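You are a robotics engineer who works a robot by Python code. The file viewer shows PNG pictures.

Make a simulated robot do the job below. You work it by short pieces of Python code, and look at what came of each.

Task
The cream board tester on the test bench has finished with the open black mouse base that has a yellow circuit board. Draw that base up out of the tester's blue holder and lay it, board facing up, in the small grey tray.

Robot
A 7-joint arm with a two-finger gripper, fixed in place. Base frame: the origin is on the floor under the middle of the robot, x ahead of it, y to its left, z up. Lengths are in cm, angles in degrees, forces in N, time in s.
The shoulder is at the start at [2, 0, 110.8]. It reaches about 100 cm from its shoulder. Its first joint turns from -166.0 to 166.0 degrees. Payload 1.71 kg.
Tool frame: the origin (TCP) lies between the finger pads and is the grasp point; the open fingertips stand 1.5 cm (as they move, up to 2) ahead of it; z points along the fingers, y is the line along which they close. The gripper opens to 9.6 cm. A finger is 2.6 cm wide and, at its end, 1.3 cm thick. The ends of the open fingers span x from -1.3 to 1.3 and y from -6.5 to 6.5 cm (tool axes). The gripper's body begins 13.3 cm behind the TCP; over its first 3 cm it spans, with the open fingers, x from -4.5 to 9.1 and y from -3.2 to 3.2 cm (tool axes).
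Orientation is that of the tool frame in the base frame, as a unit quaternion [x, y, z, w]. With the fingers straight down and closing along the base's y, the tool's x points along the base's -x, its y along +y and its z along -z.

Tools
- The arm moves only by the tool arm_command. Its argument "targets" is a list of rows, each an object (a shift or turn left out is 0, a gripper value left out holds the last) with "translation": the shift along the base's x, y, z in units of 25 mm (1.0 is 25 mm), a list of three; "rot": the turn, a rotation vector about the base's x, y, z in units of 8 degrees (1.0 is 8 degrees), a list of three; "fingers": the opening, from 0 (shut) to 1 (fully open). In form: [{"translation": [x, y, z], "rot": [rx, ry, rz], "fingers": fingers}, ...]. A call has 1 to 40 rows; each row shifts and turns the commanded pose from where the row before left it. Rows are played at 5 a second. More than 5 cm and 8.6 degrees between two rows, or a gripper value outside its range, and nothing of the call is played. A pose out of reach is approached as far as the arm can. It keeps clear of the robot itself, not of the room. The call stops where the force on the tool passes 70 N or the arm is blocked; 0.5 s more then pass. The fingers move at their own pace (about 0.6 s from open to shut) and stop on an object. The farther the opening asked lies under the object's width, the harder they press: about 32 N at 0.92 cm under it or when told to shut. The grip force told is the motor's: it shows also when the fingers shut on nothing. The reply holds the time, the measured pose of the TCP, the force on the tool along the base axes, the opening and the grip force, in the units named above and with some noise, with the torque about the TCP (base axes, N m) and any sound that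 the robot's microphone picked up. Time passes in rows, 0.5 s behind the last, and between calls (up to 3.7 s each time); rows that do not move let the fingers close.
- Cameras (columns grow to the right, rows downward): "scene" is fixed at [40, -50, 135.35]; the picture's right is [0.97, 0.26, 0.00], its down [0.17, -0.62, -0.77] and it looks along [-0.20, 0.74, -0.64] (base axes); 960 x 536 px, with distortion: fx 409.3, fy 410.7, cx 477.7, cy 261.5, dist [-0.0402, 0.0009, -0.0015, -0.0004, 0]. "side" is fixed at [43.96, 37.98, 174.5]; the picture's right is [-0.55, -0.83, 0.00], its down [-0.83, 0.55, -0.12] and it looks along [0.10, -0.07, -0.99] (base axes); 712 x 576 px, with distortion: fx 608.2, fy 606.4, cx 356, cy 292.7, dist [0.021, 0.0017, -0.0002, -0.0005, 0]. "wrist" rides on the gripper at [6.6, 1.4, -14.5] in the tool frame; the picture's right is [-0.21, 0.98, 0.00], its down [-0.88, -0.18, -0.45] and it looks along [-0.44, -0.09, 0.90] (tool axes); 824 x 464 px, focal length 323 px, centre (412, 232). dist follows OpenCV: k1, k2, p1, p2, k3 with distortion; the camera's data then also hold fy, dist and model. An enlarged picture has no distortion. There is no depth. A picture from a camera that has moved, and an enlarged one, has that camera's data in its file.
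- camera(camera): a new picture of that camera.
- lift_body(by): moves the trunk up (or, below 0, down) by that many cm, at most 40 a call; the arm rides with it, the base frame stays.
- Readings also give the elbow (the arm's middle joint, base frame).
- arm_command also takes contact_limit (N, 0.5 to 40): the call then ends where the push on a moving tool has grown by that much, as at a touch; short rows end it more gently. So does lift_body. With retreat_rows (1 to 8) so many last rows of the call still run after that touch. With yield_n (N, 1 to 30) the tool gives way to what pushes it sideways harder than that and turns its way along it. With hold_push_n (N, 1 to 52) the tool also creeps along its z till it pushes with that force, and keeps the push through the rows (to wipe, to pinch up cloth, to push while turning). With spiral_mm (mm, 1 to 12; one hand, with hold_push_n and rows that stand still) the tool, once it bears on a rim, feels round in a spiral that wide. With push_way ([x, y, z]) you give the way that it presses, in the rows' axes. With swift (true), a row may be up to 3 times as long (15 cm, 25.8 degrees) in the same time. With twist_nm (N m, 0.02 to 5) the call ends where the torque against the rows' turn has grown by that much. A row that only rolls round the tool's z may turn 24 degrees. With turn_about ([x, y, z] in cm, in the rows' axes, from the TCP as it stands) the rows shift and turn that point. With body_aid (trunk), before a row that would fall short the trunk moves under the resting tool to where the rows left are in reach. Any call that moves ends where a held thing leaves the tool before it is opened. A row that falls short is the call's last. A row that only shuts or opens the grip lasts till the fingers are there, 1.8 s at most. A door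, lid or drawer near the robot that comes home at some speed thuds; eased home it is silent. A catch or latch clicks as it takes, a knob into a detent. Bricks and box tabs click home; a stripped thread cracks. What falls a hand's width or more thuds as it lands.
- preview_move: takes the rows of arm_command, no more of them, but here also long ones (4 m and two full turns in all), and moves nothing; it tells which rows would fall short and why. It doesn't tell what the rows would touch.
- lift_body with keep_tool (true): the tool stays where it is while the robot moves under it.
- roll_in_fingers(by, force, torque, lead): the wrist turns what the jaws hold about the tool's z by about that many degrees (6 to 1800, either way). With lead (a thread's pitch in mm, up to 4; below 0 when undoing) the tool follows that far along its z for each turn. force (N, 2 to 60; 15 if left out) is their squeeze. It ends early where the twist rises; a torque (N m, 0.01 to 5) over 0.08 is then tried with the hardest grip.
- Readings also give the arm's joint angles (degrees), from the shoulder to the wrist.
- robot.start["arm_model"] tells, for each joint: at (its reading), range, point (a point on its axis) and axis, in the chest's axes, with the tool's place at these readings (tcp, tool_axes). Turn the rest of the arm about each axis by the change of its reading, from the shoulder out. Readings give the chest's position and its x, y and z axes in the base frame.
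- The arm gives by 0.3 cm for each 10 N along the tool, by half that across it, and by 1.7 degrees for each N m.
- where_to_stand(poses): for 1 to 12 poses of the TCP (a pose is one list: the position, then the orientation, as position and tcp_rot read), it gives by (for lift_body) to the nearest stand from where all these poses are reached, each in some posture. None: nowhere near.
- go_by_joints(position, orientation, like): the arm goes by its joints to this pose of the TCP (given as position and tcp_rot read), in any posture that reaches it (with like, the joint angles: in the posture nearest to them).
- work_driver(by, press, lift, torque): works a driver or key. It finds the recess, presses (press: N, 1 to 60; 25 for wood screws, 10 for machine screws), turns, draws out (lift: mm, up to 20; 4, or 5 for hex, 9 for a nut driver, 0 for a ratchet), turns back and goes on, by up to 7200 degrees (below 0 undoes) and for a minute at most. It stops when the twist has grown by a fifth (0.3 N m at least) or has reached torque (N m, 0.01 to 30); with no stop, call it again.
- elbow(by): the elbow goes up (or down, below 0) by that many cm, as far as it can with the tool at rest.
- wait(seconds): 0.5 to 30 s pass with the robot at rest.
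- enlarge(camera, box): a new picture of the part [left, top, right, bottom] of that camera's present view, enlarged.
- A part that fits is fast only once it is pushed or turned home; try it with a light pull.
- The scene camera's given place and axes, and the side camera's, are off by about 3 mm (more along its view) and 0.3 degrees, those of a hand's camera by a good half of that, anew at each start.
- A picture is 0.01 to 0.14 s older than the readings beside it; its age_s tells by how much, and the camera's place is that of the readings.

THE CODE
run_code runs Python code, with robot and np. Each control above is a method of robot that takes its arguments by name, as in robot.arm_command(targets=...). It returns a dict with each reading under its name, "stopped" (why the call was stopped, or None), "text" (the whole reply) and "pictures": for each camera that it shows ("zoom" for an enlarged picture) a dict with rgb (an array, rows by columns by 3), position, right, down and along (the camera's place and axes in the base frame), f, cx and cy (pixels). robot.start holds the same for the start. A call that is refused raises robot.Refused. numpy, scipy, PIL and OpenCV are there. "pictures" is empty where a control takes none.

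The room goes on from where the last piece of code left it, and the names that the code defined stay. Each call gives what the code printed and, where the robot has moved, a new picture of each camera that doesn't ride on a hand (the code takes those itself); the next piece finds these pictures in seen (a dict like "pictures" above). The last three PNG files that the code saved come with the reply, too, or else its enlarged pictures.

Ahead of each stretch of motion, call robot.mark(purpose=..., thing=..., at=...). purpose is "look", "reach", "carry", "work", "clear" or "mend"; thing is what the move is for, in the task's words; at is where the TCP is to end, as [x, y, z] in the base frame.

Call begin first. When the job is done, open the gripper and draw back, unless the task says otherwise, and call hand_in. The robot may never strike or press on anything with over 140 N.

Request:
begin()

```text
The code runs in /workdir/runs/start0.
time_s: 0.0
position: [59.25, 1.75, 110.06]
tcp_rot: [0.0, 1.0, 0.001, -0.001]
contact_force: [0.8, 0.6, 0.3]
moment: [-0.01, -0.01, -0.02]
grip_width: 9.59
grip_force: 0.2
joint angles: [-1.6, 27.5, 0.3, 82.6, -0.2, 69.0, 1.9]
elbow: [23.8, 0.65, 144.71]
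trunk travel left (down, up): [-18.7, 19.8]
chest position: [1.83, 0.04, 110.9]
chest axes: [[0.9999, 0.0005, -0.0167], [-0.0005, 1.0, 0.0], [0.0167, 0.0, 0.9999]]
at 0 s; pictures: scene, side
```

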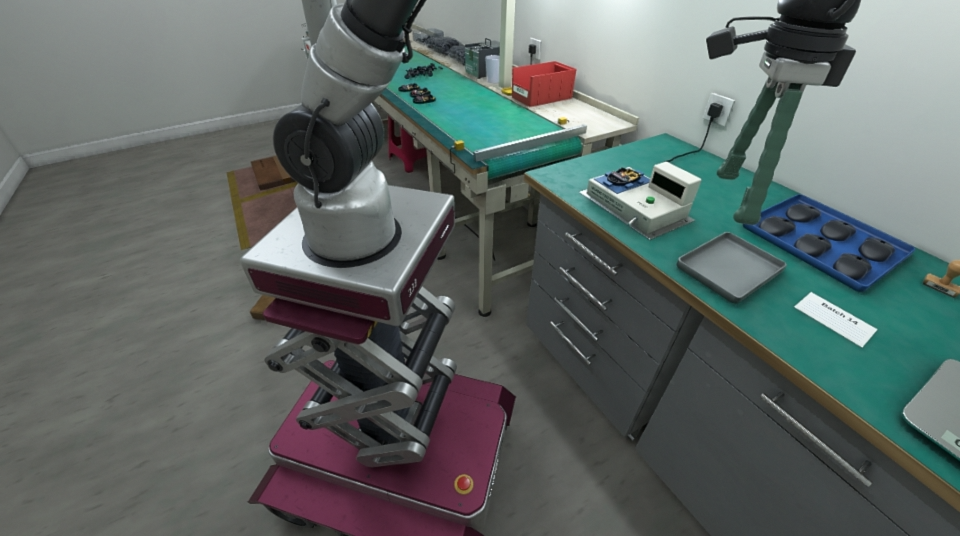

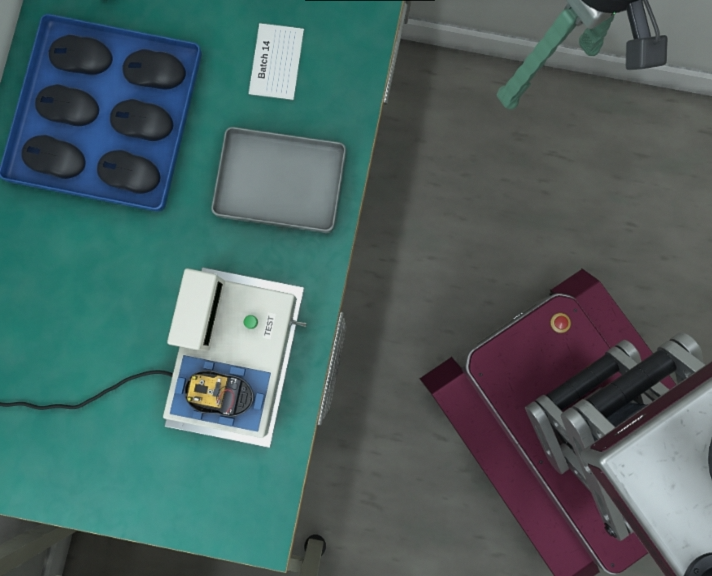

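```python
from PIL import Image
import cv2
print(robot.start.keys())
print(robot.start['arm_model'])
a=robot.enlarge(camera='side',box=[160,340,290,445])
b=robot.enlarge(camera='scene',box=[580,145,710,245])
c=robot.enlarge(camera='scene',box=[595,155,655,200])
for k,r in (('a',a),('b',b),('c',c)):
    z=r['pictures']['zoom']; print({kk:v for kk,v in z.items() if kk!='rgb'}, z['rgb'].shape)
```

```text
dict_keys(['stopped', 'text', 'time_s', 'position', 'tcp_rot', 'contact_force', 'moment', 'grip_width', 'grip_force', 'joint angles', 'elbow', 'trunk travel left (down, up)', 'chest position', 'chest axes', 'pictures', 'arm_model'])
{'at': [-1.6, 27.54, 0.27, 82.56, -0.16, 69.03, 1.87], 'range': [[-164.0, 164.0], [-84.0, 118.0], [-147.0, 147.0], [2.0, 147.0], [-164.0, 164.0], [-115.0, 115.0], [-172.0, 172.0]], 'point': [[0.43, 0.0, -16.89], [0.15, 0.0, 0.05], [5.55, 0.15, 10.85], [21.6, 0.63, 34.32], [33.06, 1.0, 34.42], [54.73, 1.7, 26.9], [54.95, 1.7, 19.9]], 'axis': [[0.0167, 0.0, -0.9999], [-0.0278, 0.9996, -0.0004], [0.4473, 0.0129, 0.8943], [-0.0321, 0.9995, 0.0017], [0.9442, 0.0309, -0.3279], [-0.033, 0.9995, -0.001], [0.032, 0.0, -0.9995]], 'slides': [False, False, False, False, False, False, False], 'tcp': [55.55, 1.71, 1.21], 'tool_axes': [[-0.9995, -0.0003, -0.032], [-0.0003, 1.0, 0.0], [0.032, 0.0, -0.9995]]}
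{'position': array([ 43.96,  37.98, 174.5 ]), 'right': array([-0.5541, -0.8325,  0.    ]), 'down': array([-0.8266,  0.5502, -0.1179]), 'along': array([ 0.0982, -0.0653, -0.993 ]), 'f': 3337.8, 'cx': 1073.0, 'cy': -260.0, 'age_s': 0.068} (577, 712, 3)
{'position': array([ 40.  , -50.  , 135.35]), 'right': array([0.9653, 0.2612, 0.    ]), 'down': array([ 0.1666, -0.6156, -0.7702]), 'along': array([-0.2012,  0.7435, -0.6378]), 'f': 2172.1, 'cx': -419.0, 'cy': 624.7, 'age_s': 0.126} (538, 960, 3)
{'position': array([ 40.  , -50.  , 135.35]), 'right': array([0.9653, 0.2612, 0.    ]), 'down': array([ 0.1666, -0.6156, -0.7702]), 'along': array([-0.2012,  0.7435, -0.6378]), 'f': 4825.8, 'cx': -1270.7, 'cy': 1262.5, 'age_s': 0.126} (538, 960, 3)
at 0 s; pictures: 002_zoom.png, 003_zoom.png, 004_zoom.png
```

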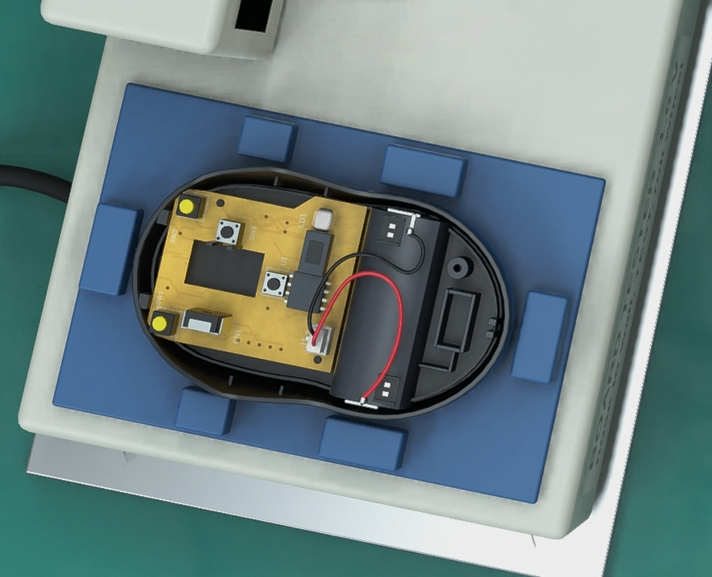

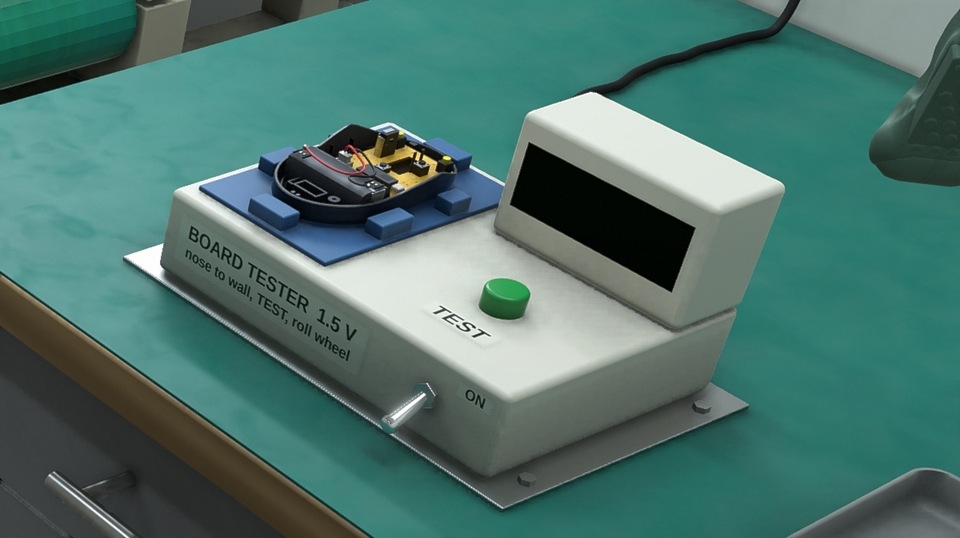

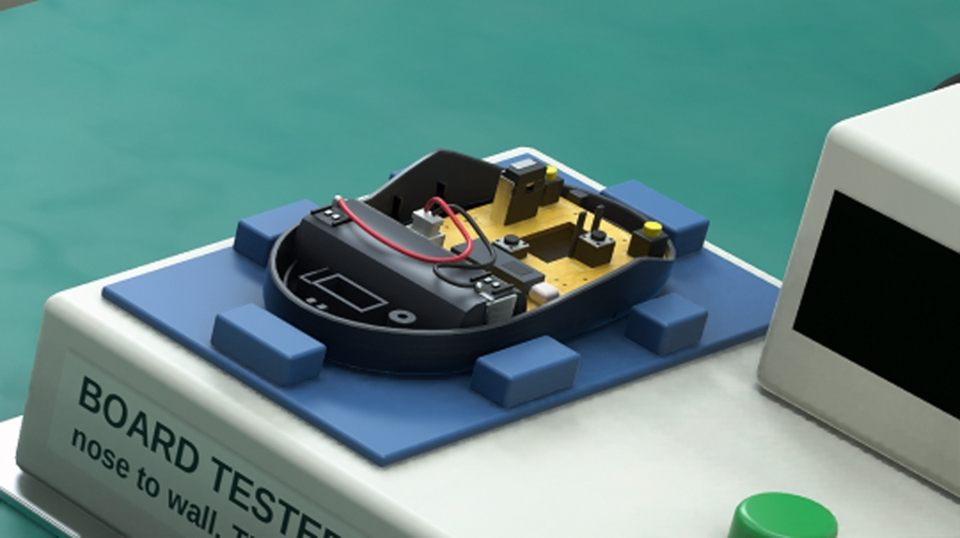

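```python
A=a['pictures']['zoom'];B=b['pictures']['zoom'];C=c['pictures']['zoom']
def ray(p,u,v):
    d=np.array(p['along'])+np.array(p['right'])*(u-p['cx'])/p['f']+np.array(p['down'])*(v-p['cy'])/p.get('fy',p['f'])
    return np.array(p['position'],float),d/np.linalg.norm(d)
def tri(*obs):
    M=np.zeros((3,3));r=np.zeros(3);R=[]
    for p,u,v in obs:
        o,d=ray(p,u,v);P=np.eye(3)-np.outer(d,d);M+=P;r+=P@o;R.append((o,P))
    x=np.linalg.solve(M,r)
    return x.round(2),[round(float(np.linalg.norm(P@(x-o))),2) for o,P in R]
def onz(p,u,v,z):
    o,d=ray(p,u,v);return o+d*(z-o[2])/d[2]
def proj(p,x):
    d=np.array(x)-p['position'];z=d@p['along']
    return np.array([p['cx']+p['f']*(d@p['right'])/z,p['cy']+p.get('fy',p['f'])*(d@p['down'])/z])
print('plate tail disp',tri((A,605,180),(C,383,461)))
print('plate tail far',tri((A,537,502),(C,103,288)))
print('yellow disp',tri((A,187,206),(C,652,227)))
print('yellow far',tri((A,160,323),(C,550,171)))
print('button mid',tri((A,274,284),(C,512,239)))
print('button 2',tri((A,228,232),(C,597,235)))
print('boss',tri((A,457,267),(C,403,316)))
print('led',tri((A,323,219),(C,544,289)))
print('tail block',tri((A,567,297),(C,290,358)),tri((A,549,383),(C,215,316)),tri((A,531,290),(C,325,345)))
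print('side block',tri((A,463,157),(C,505,379)),tri((A,389,144),(C,579,355)),tri((A,455,197),(C,472,361)))
print('front side block',tri((A,293,124),(C,667,327)),tri((A,245,115),(C,707,311)))
d=robot.enlarge(camera='side',box=[200,115,360,245])
e=robot.enlarge(camera='scene',box=[665,220,800,310])
f=robot.enlarge(camera='side',box=[150,255,330,400])
D=d['pictures']['zoom'];E=e['pictures']['zoom'];F=f['pictures']['zoom']
```

```text
plate tail disp (array([50.49, 49.43, 81.14]), [0.34, 0.34])
plate tail far (array([44.15, 55.7 , 81.26]), [0.33, 0.33])
yellow disp (array([56.11, 59.1 , 82.71]), [0.33, 0.33])
yellow far (array([53.86, 61.36, 82.72]), [0.36, 0.36])
button mid (array([53.05, 58.31, 82.39]), [0.34, 0.34])
button 2 (array([54.9 , 58.56, 82.61]), [0.33, 0.33])
boss (array([50.66, 53.91, 82.37]), [0.33, 0.33])
led (array([53.79, 56.29, 82.25]), [0.32, 0.32])
tail block (array([48.31, 51.9 , 82.05]), [0.31, 0.31]) (array([46.63, 53.57, 81.99]), [0.31, 0.31]) (array([49.03, 52.61, 82.1 ]), [0.32, 0.32])
side block (array([53.02, 52.24, 82.  ]), [0.23, 0.23]) (array([54.54, 53.73, 82.03]), [0.32, 0.32]) (array([52.28, 53.02, 81.94]), [0.29, 0.29])
front side block (array([56.48, 55.65, 82.  ]), [0.34, 0.34]) (array([57.4 , 56.61, 82.02]), [0.32, 0.32])
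at 0 s; pictures: 005_zoom.png, 006_zoom.png, 007_zoom.png
```

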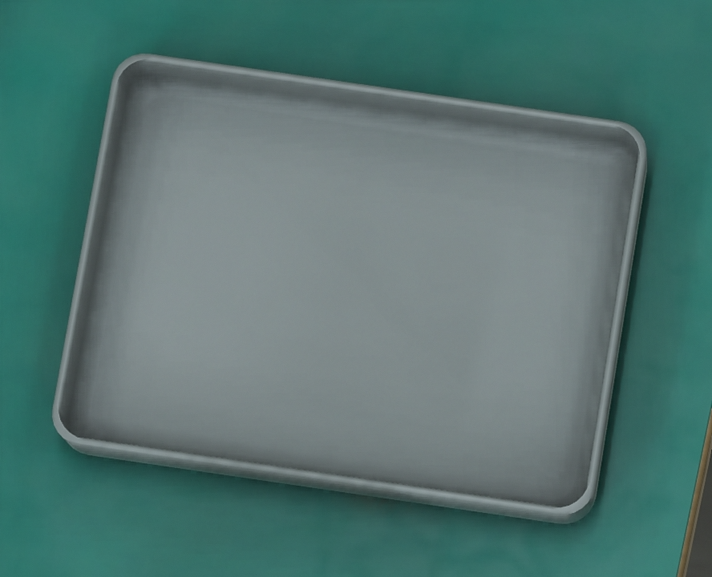

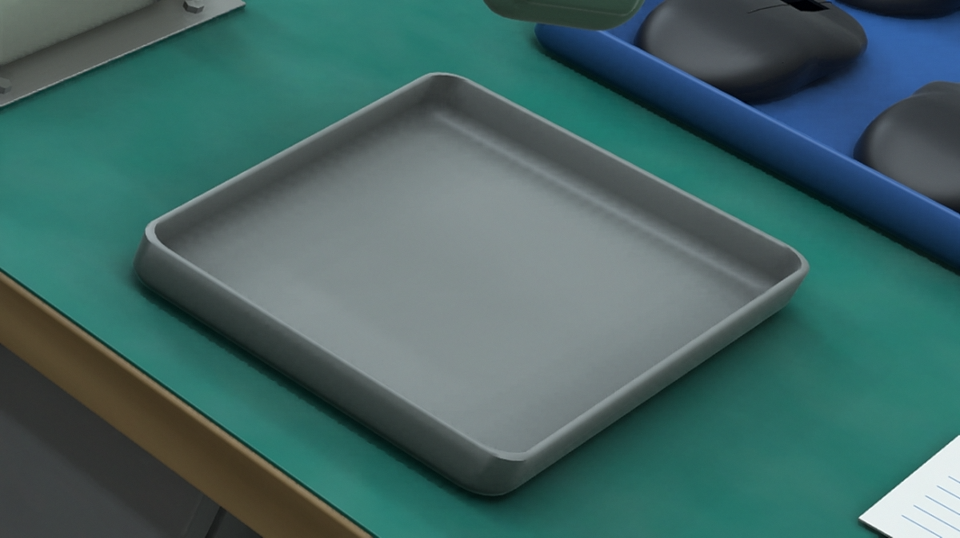

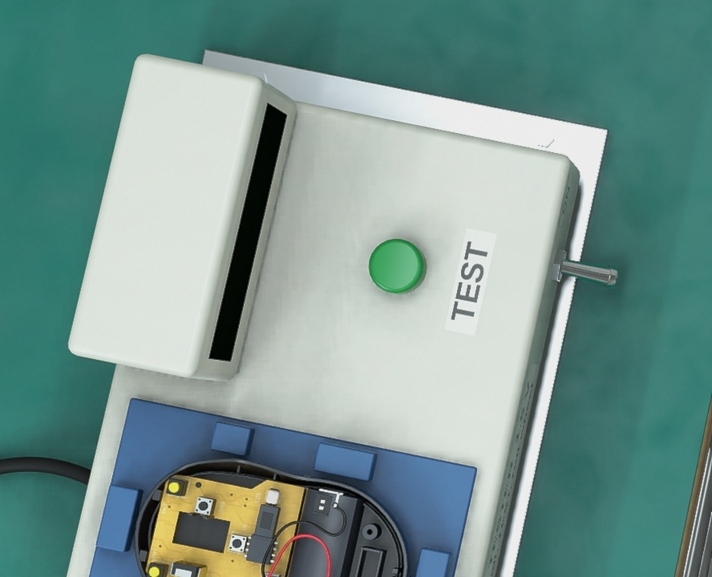

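```python
np.set_printoptions(precision=2,suppress=True)
print('tray corners')
tc=[tri((D,122,62),(E,807,264)),tri((D,639,130),(E,508,459)),tri((D,584,507),(E,146,230)),tri((D,60,433),(E,440,73))]
for t in tc: print(t)
print('sheet corners',tri((F,607,129),(B,502,507)),tri((F,205,50),(B,749,405)), tri((A,27,472),(B,123,258)))
print('display top',tri((F,138,57),(B,783,184)),tri((F,262,79),(B,720,212)),tri((F,192,374),(B,526,114)),tri((F,70,350),(B,592,93)))
print('green',tri((F,396,265),(B,506,290)))
pc=np.array([onz(A,*p,81.2) for p in [(128,84),(605,180),(537,502),(53,405)]]);print(pc)
ax=(pc[0]-pc[1]+pc[3]-pc[2]);ax/=np.linalg.norm(ax);print(ax,np.degrees(np.arctan2(ax[1],ax[0])), np.linalg.norm(pc[0]-pc[1]),np.linalg.norm(pc[1]-pc[2]))
lat=np.array([-ax[1],ax[0],0]);c0=pc.mean(0);print(c0)
def loc(x): return np.array([(x-c0)@ax,(x-c0)@lat,x[2]])
for n,p in dict(nose=(134,270),tail=(511,335),w1=(340,191),w2=(305,403),f1=(265,168),f2=(235,399),r1=(420,201),r2=(375,418)).items(): print(n,loc(onz(A,*p,82.6)))
for n,p in dict(b1=(293,124),b1i=(286,162),b2=(389,144),b2i=(381,181),b3=(229,398),b3o=(221,435),b4=(327,416),b4o=(319,454)).items(): print(n,loc(onz(A,*p,82.0)))
print('disp',loc(tri((F,192,374),(B,526,114))[0]), loc(tri((F,237,378),(B,494,230))[0]))
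w=robot.camera(camera='wrist');W=w['pictures']['wrist'];Image.fromarray(W['rgb']).save('w0.png')
print({kk:v for kk,v in W.items() if kk!='rgb'})
g=robot.enlarge(camera='scene',box=[690,0,880,235]);Image.fromarray(g['pictures']['zoom']['rgb']).save('g0.png')
g2=robot.enlarge(camera='side',box=[178,362,262,428]);G2=g2['pictures']['zoom'];Image.fromarray(G2['rgb']).save('g1.png')
```

```text
tray corners
(array([88.47, 34.1 , 77.69]), [0.37, 0.37])
(array([75.35, 19.57, 77.97]), [0.25, 0.25])
(array([64.61, 29.15, 78.2 ]), [0.34, 0.34])
(array([77.58, 43.58, 77.92]), [0.3, 0.3])
sheet corners (array([59.45, 38.1 , 76.17]), [0.3, 0.3]) (array([71.48, 50.11, 76.06]), [0.36, 0.36]) (array([47.39, 70.21, 69.21]), [5.91, 5.91])
display top (array([69.47, 50.9 , 87.33]), [0.33, 0.33]) (array([66.35, 47.56, 87.22]), [0.38, 0.38]) (array([58.57, 55.37, 87.29]), [0.32, 0.32]) (array([61.79, 58.57, 87.29]), [0.37, 0.37])
green (array([58.65, 47.72, 81.91]), [0.31, 0.31])
[[59.73 59.06 81.2 ]
 [50.15 49.45 81.2 ]
 [43.82 55.73 81.2 ]
 [53.4  65.4  81.2 ]]
[0.7  0.71 0.  ] 45.19126466440615 13.569948716163903 8.916844697178163
[51.78 57.41 81.2 ]
nose [ 5.09  0.34 82.6 ]
tail [-5.35  0.06 82.6 ]
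w1 [ 0.05 -2.82 82.6 ]
w2 [-0.26  2.92 82.6 ]
f1 [ 2.2  -3.03 82.6 ]
f2 [ 1.62  3.18 82.6 ]
r1 [-2.15 -2.98 82.6 ]
r2 [-2.21  2.94 82.6 ]
b1 [ 1.85 -4.32 82.  ]
b1i [ 1.81 -3.27 82.  ]
b2 [-0.86 -4.3  82.  ]
b2i [-0.87 -3.27 82.  ]
b3 [ 1.92  3.26 82.  ]
b3o [ 1.92  4.27 82.  ]
b4 [-0.8   3.21 82.  ]
b4o [-0.81  4.25 82.  ]
disp [ 3.34 -6.26 87.29] [ 3.28 -6.36 81.03]
{'position': array([ 52.76,   3.03, 124.5 ]), 'right': array([0.2 , 0.98, 0.  ]), 'down': array([ 0.88, -0.18,  0.44]), 'along': array([ 0.44, -0.09, -0.9 ]), 'f': 322.8, 'cx': 412.0, 'cy': 232.0, 'age_s': 0.036}
at 0 s; pictures: w0.png, g0.png, g1.png
```

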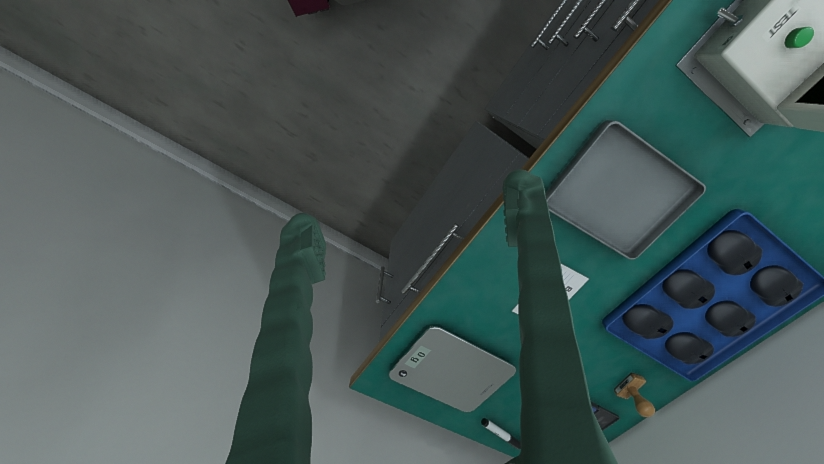

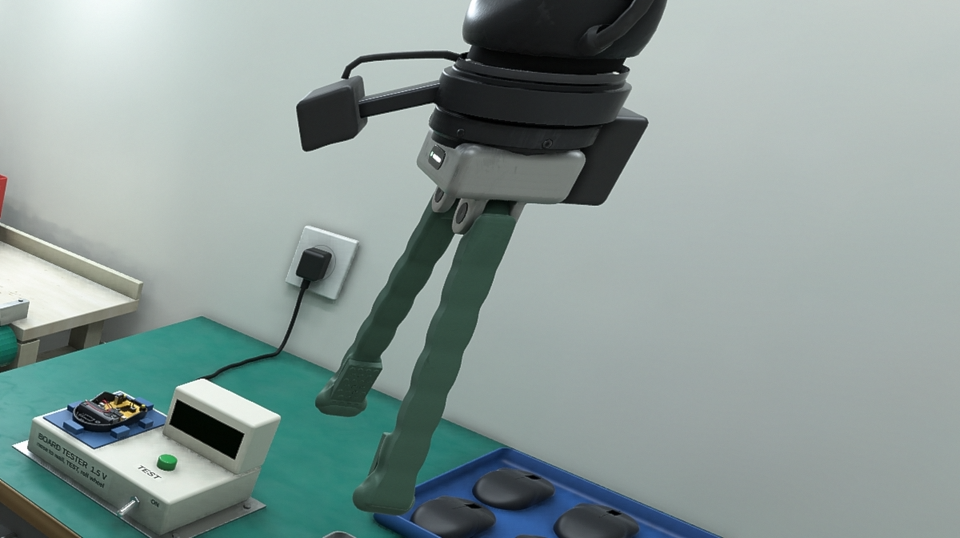

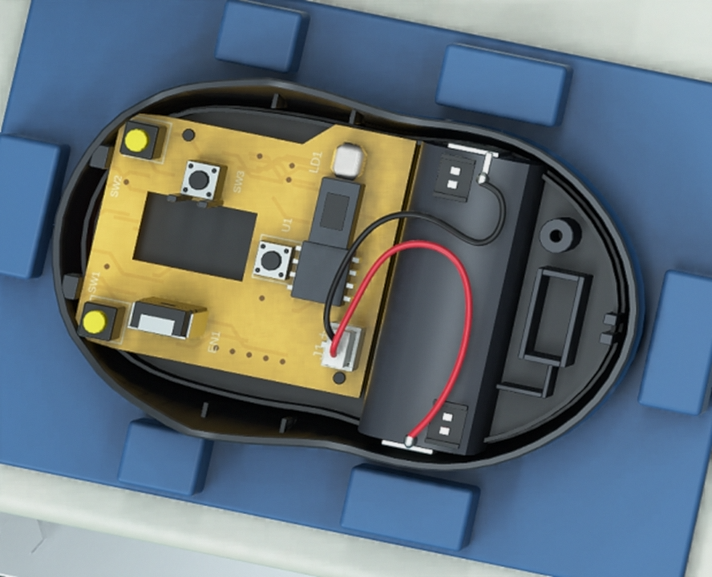

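```python
h1=robot.enlarge(camera='scene',box=[700,140,790,235]);H1=h1['pictures']['zoom']
h2=robot.enlarge(camera='side',box=[485,5,625,120]);H2=h2['pictures']['zoom']
h3=robot.enlarge(camera='wrist',box=[260,150,570,310]);H3=h3['pictures']['zoom']
```

```text
at 0 s; pictures: 011_zoom.png, 012_zoom.png, 013_zoom.png
```

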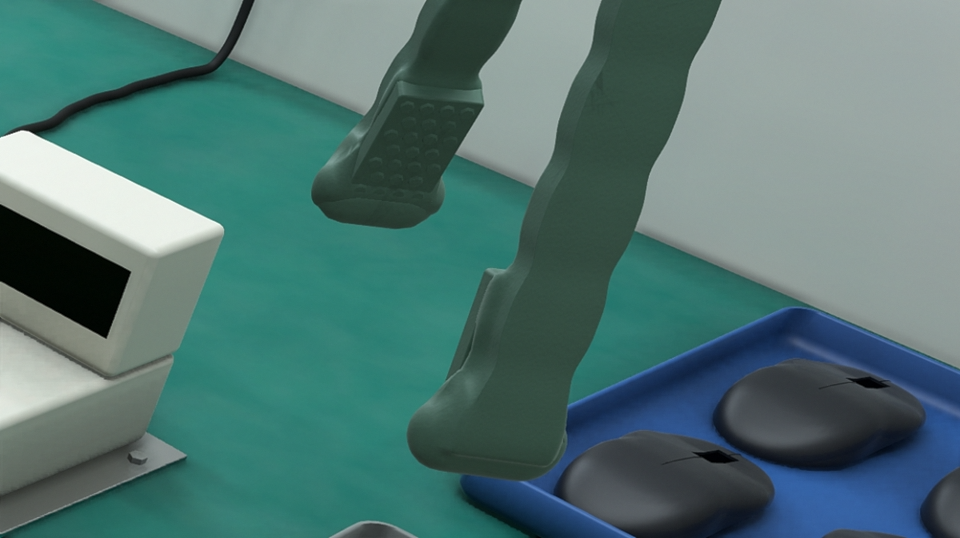

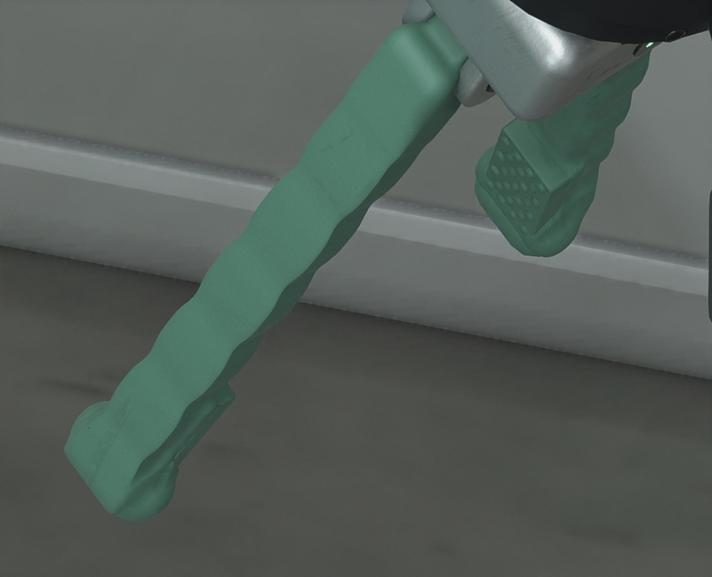

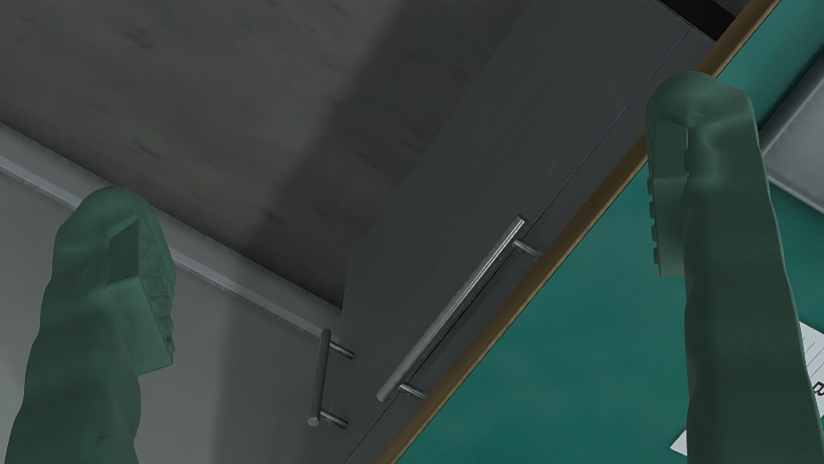

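```python
def gap(p,u,v,q,s,t):
    o1,d1=ray(p,u,v);o2,d2=ray(q,s,t);n=np.cross(d1,d2);n/=np.linalg.norm(n);return n*((o1-o2)@n)
off=np.mean([gap(A,605,180,C,383,461),gap(A,537,502,C,103,288),gap(A,187,206,C,652,227),gap(A,457,267,C,403,316),gap(A,274,284,C,512,239)],0);print(off)
c2=robot.enlarge(camera='scene',box=[603,162,648,190]);C2=dict(c2['pictures']['zoom']);C2['position']=C2['position']+off
im=cv2.resize(C2['rgb'].copy(),None,fx=1.5,fy=1.5,interpolation=cv2.INTER_CUBIC)
rim=[(200,82),(240,78),(280,82),(320,93),(360,108),(400,118),(450,124),(500,136),(140,400),(180,428),(215,440),(260,441),(300,443),(340,450),(390,462),(440,466)]
for i,p in enumerate(rim):
    print(i,loc(onz(G2,*p,82.8)))
    for z in np.arange(81.2,84,0.5):
        q=proj(C2,onz(G2,*p,z))*1.5
        cv2.circle(im,tuple(int(round(k)) for k in q),2,(255,0,0) if abs(z-82.2)<.01 or abs(z-83.2)<.01 or abs(z-81.2)<.01 else (255,255,0),-1)
    cv2.putText(im,str(i),(int(q[0])-5,int(q[1])-8),0,0.5,(255,255,255),1)
Image.fromarray(im).save('rim.png')
```

```text
[-0.67  0.05 -0.04]
0 [ 3.14 -2.83 82.8 ]
1 [ 2.47 -3.03 82.8 ]
2 [ 1.76 -3.1  82.8 ]
3 [ 1.03 -3.05 82.8 ]
4 [ 0.28 -2.93 82.8 ]
5 [-0.44 -2.89 82.8 ]
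6 [-1.33 -2.96 82.8 ]
7 [-2.23 -2.93 82.8 ]
8 [ 2.94  2.75 82.8 ]
9 [ 2.15  3.08 82.8 ]
10 [ 1.51  3.16 82.8 ]
11 [ 0.73  3.03 82.8 ]
12 [ 0.04  2.93 82.8 ]
13 [-0.67  2.91 82.8 ]
14 [-1.57  2.94 82.8 ]
15 [-2.44  2.84 82.8 ]
at 0 s; pictures: rim.png
```

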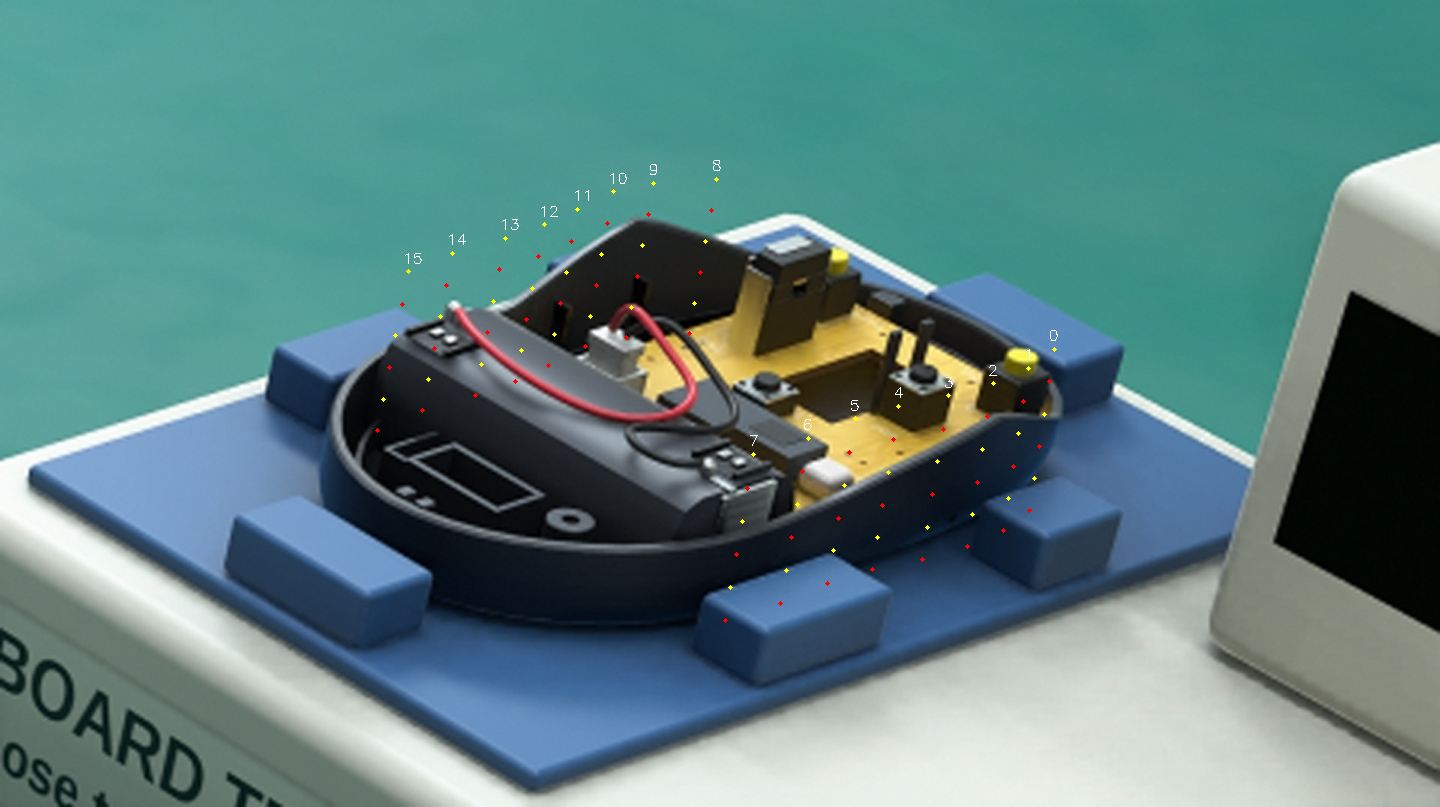

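```python
from scipy.spatial.transform import Rotation as Rot
s=robot.start;P0=np.array(s['position']);R0=Rot.from_quat(s['tcp_rot'])
def tool(x): return R0.inv().apply(np.array(x)-P0)
for n,o in dict(padbot=((H1,353,183),(H3,659,118)),padtop=((H1,398,95),(H3,660,276)),padtopback=((H1,398,82),(H3,686,276))).items():
    t=tri(*o);print(n,tool(t[0]),t[1])
for n,o in dict(padtop=((H2,551,190),(H3,172,366)),padbot=((H2,532,234),(H3,138,220)),padtopfar=((H2,503,127),(H3,174,340))).items():
    t=tri(*o);print(n,tool(t[0]),t[1])
def ony(p,u,v,y):
    o,d=ray(p,u,v);return o+d*(y-o[1])/d[1]
for uv in [(398,95),(483,103),(353,183),(432,191),(312,192),(444,197),(330,218),(415,226)]: print(uv,tool(ony(H1,*uv,1.75+5)))
for uv in [(408,435),(567,440),(440,470),(540,477)]: print(uv,tool(ony(H1,*uv,1.75-6.2)))
# plan
yaw=45.2
Rg=Rot.from_euler('z',yaw,degrees=True)*Rot.from_quat([0,1,0,0])
G=c0+ax*0.5+np.array([0.3,0,0]);G[2]=83.3;print(G,Rg.as_quat())
T=np.mean([t[0] for t in tc],0);print(T)
tax=tc[0][0]-tc[1][0]+tc[3][0]-tc[2][0];print(np.degrees(np.arctan2(tax[1],tax[0])))
print(robot.where_to_stand(poses=[list(G)+list(Rg.as_quat()),[T[0],T[1],78.2]+list(Rg.as_quat())])['text'])
rv=(Rg*R0.inv()).as_rotvec(degrees=True)
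pre=G+[0,0,8]
print(robot.preview_move(targets=[dict(translation=list((pre-P0)/2.5),rot=list(rv/8)),dict(translation=[0,0,-8/2.5]),dict(translation=[0,0,10/2.5]),dict(translation=list((np.array([T[0],T[1],93.3])-G-[0,0,10])/2.5)),dict(translation=[0,0,-15/2.5])])['text'])
```

```text
padbot [0.46 4.7  0.14] [0.32, 0.32]
padtop [-0.11  3.86 -2.77] [0.45, 0.45]
padtopback [-0.1   4.2  -2.93] [0.44, 0.44]
padtop [ 1.38 -2.36 -5.72] [0.36, 0.36]
padbot [ 0.64 -5.16  0.6 ] [0.05, 0.05]
padtopfar [-1.14 -4.65 -1.39] [0.13, 0.13]
(398, 95) [-0.11  5.   -2.09]
(483, 103) [-1.92  5.   -2.12]
(353, 183) [0.04 5.   0.2 ]
(432, 191) [-1.7   5.    0.18]
(312, 192) [0.83 5.   0.55]
(444, 197) [-2.01  5.    0.29]
(330, 218) [0.21 5.   1.16]
(415, 226) [-1.68  5.    1.11]
(408, 435) [ 0.88 -6.2   0.46]
(567, 440) [-1.94 -6.2   0.1 ]
(440, 470) [ 0.01 -6.2   1.18]
(540, 477) [-1.81 -6.2   1.02]
[52.43 57.76 83.3 ] [-0.38  0.92  0.    0.  ]
[76.5  31.6  77.95]
47.98438052976869
by: None
would fall short: row 1, 2, 3, 4, 5 (row 1: the arm is stretched; short by 3.6 cm and 3.0 degrees; no clear posture reaches the last pose from here; with body_aid the robot looks for a place from which the rows are in reach)
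at 0 s; pictures: scene, side
```

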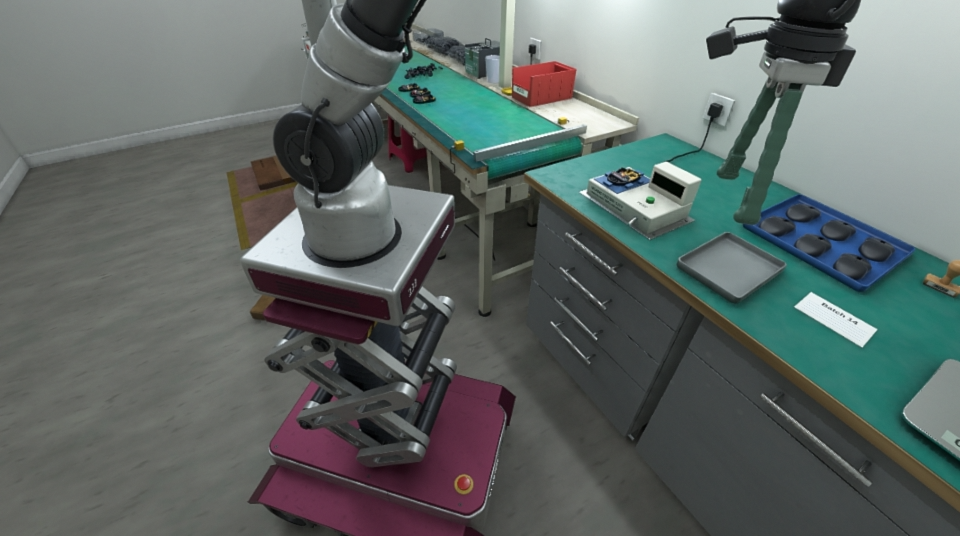

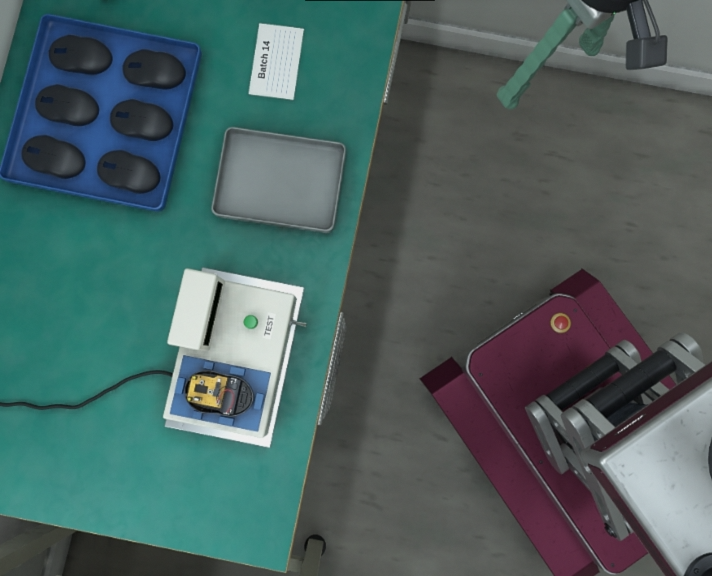

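```python
def Rof(yaw,lean): return Rot.from_euler('z',yaw,degrees=True)*Rot.from_euler('y',-lean,degrees=True)*Rot.from_quat([0,1,0,0])
print(Rof(45,20).apply([0,0,1]))
def rows_of(poses,p,R):
    out=[]
    for q in poses:
        r=dict(translation=[float(v) for v in (np.array(q[0])-p)/2.5],rot=[float(v) for v in (q[1]*R.inv()).as_rotvec(degrees=True)/8])
        if len(q)>2 and q[2] is not None: r['fingers']=float(q[2])
        out.append(r);p=np.array(q[0],float);R=q[1]
    return out
tu=tax/np.linalg.norm(tax);tu[2]=0
for lean in (15,18,20,23):
  for back,ty in ((0,48),(2,48),(2,40)):
    Tp=T-tu*back+[0.3,0,0];Tp[2]=78.5
    Rg=Rof(45.2,lean);Rt=Rof(ty,lean)
    ps=[(G+[0,0,7],Rg),(G,Rg),(G+[0,0,10],Rg),(Tp+[0,0,12],Rt),(Tp,Rt)]
    print(lean,back,ty,robot.preview_move(targets=rows_of(ps,P0,R0))['text'])
```

```text
[ 0.24  0.24 -0.94]
15 0 48 would fall short: row 4, 5 (row 4: the arm is stretched; short by 1.6 cm and 0.0 degrees; no clear posture reaches the last pose from here; it does with the tool turned by [22.0, -20.0, 0.0] degrees about the base axes; with body_aid the robot looks for a place from which the rows are in reach)
15 2 48 every row is in reach
15 2 40 every row is in reach
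18 0 48 every row is in reach
18 2 48 every row is in reach
18 2 40 every row is in reach
20 0 48 every row is in reach
20 2 48 every row is in reach
20 2 40 every row is in reach
23 0 48 every row is in reach
23 2 48 every row is in reach
23 2 40 every row is in reach
at 0 s; pictures: scene, side
```

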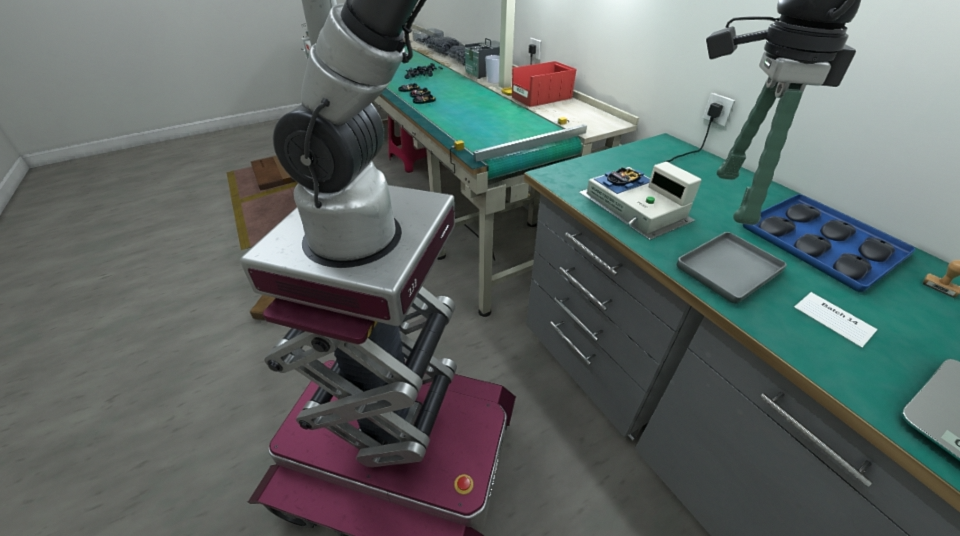

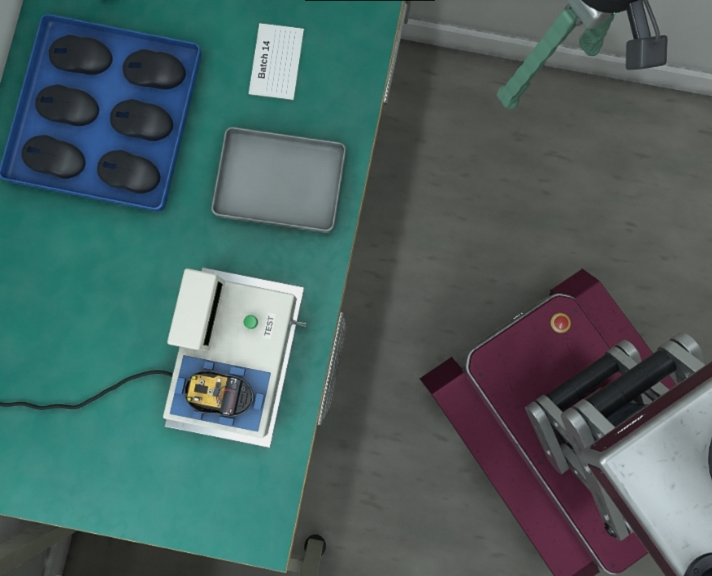

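```python
LEAN=18
Rg=Rof(45.2,LEAN)
G=c0+ax*0.35+np.array([0.15,0,0]);G[2]=83.5
pre=G+[0,0,5]
def bez(pts,t):
    pts=[np.array(p,float) for p in pts]
    while len(pts)>1: pts=[a*(1-t)+b*t for a,b in zip(pts,pts[1:])]
    return pts[0]
def path(pts,Ra,Rb,n,f0=None,f1=None):
    ts=np.linspace(0,1,400);X=np.array([bez(pts,t) for t in ts]);L=np.r_[0,np.cumsum(np.linalg.norm(np.diff(X,axis=0),axis=1))]
    rv=(Rb*Ra.inv()).as_rotvec();out=[]
    for i in range(1,n+1):
        s=i/n;s=s*s*(3-2*s);t=np.interp(s*L[-1],L,ts)
        out.append((bez(pts,t),Rot.from_rotvec(rv*s)*Ra,None if f0 is None else (f0 if s<0.4 else f1)))
    return out
ps=path([P0,P0+[-2,22,-3],pre+[0,-4,12],pre],R0,Rg,22,1.0,0.8)
rows=rows_of(ps,P0,R0)
print(max(np.linalg.norm(r['translation'])*2.5 for r in rows))
pv=robot.preview_move(targets=rows)['text'];print(pv)
if 'every row' in pv:
    robot.mark(purpose='reach',thing='open black mouse base',at=[float(v) for v in pre])
    r1=robot.arm_command(targets=rows);print(r1['text']);print(pre,Rg.as_quat())
    w=robot.camera(camera='wrist');W1=w['pictures']['wrist'];Image.fromarray(W1['rgb']).save('w1.png')
```

```text
4.2311841939166985
every row is in reach
time_s: 5.5
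position: [51.97, 57.6, 88.57]
tcp_rot: [-0.379, 0.912, 0.06, 0.145]
contact_force: [-0.1, -0.5, -0.3]
moment: [0.0, -0.08, -0.03]
grip_width: 7.71
grip_force: 0.1
joint angles: [-46.8, 59.2, 8.2, 63.0, -14.5, 40.4, 14.4]
elbow: [26.54, 26.95, 128.29]
joints allow a turn about the tool's z of: [190.0, -210.0]
trunk travel left (down, up): [-18.7, 19.8]
chest position: [1.84, 0.05, 110.9]
chest axes: [[0.9999, 0.0001, -0.0167], [-0.0001, 1.0, -0.0001], [0.0167, 0.0001, 0.9999]]
[52.17 57.66 88.5 ] [-0.38  0.91  0.06  0.14]
at 6 s; pictures: scene, side, w1.png
```

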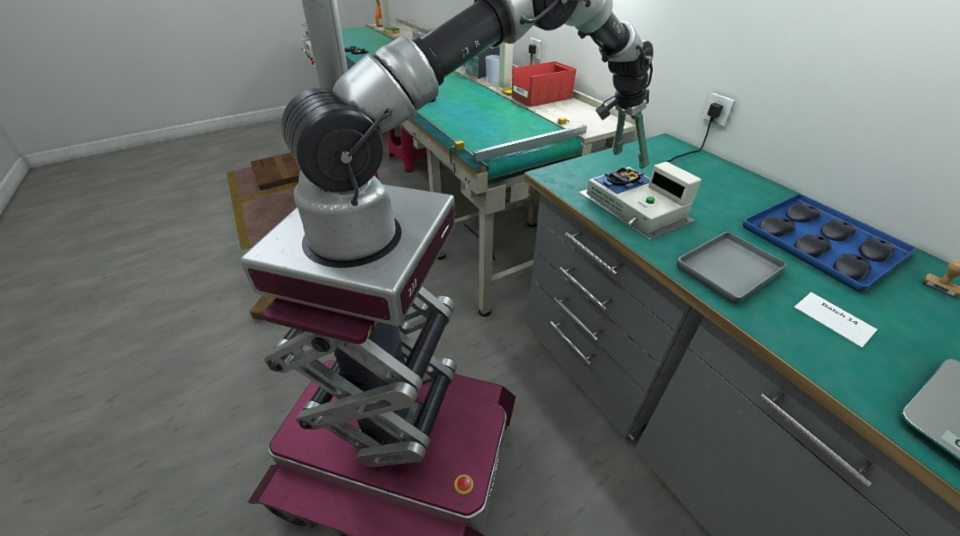

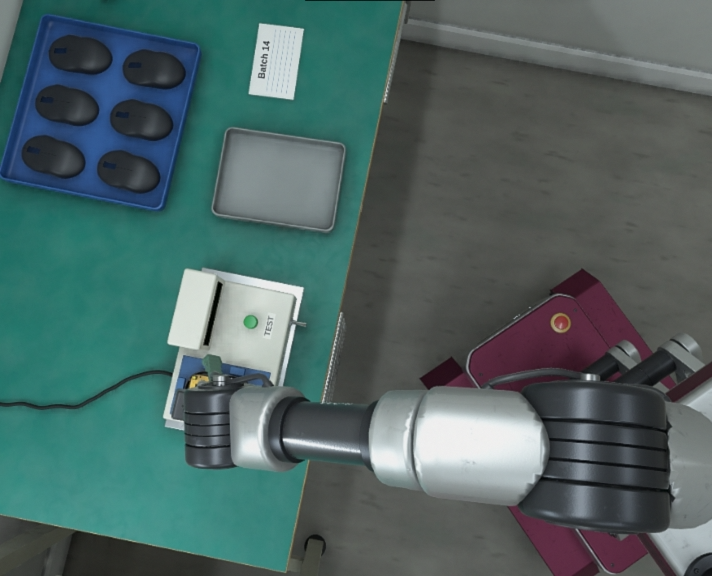

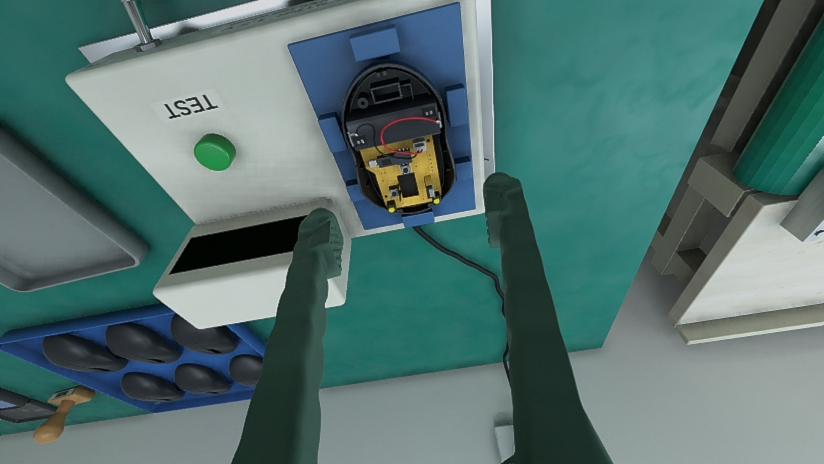

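```python
k1=robot.enlarge(camera='wrist',box=[270,0,540,250]);K1=k1['pictures']['zoom']
k2=robot.enlarge(camera='side',box=[160,340,290,445]);K2=k2['pictures']['zoom']
k3=robot.enlarge(camera='scene',box=[590,135,670,198]);K3=k3['pictures']['zoom']
Image.fromarray(cv2.resize(K1['rgb'][:,150:680],None,fx=2.5,fy=2.5,interpolation=cv2.INTER_CUBIC)).save('k1.png')
Image.fromarray(K2['rgb']).save('k2.png');Image.fromarray(K3['rgb']).save('k3.png')
print({kk:v for kk,v in K1.items() if kk!='rgb'}); print(k1['text'])
```

```text
{'position': array([ 43.54,  51.09, 100.26]), 'right': array([-0.55,  0.83,  0.06]), 'down': array([0.62, 0.36, 0.69]), 'along': array([ 0.55,  0.42, -0.72]), 'f': 599.2, 'cx': 425.0, 'cy': 430.6, 'age_s': 0.04}
1.86 times; it has an f, cx and cy of its own
at 6 s; pictures: k1.png, k2.png, k3.png
```

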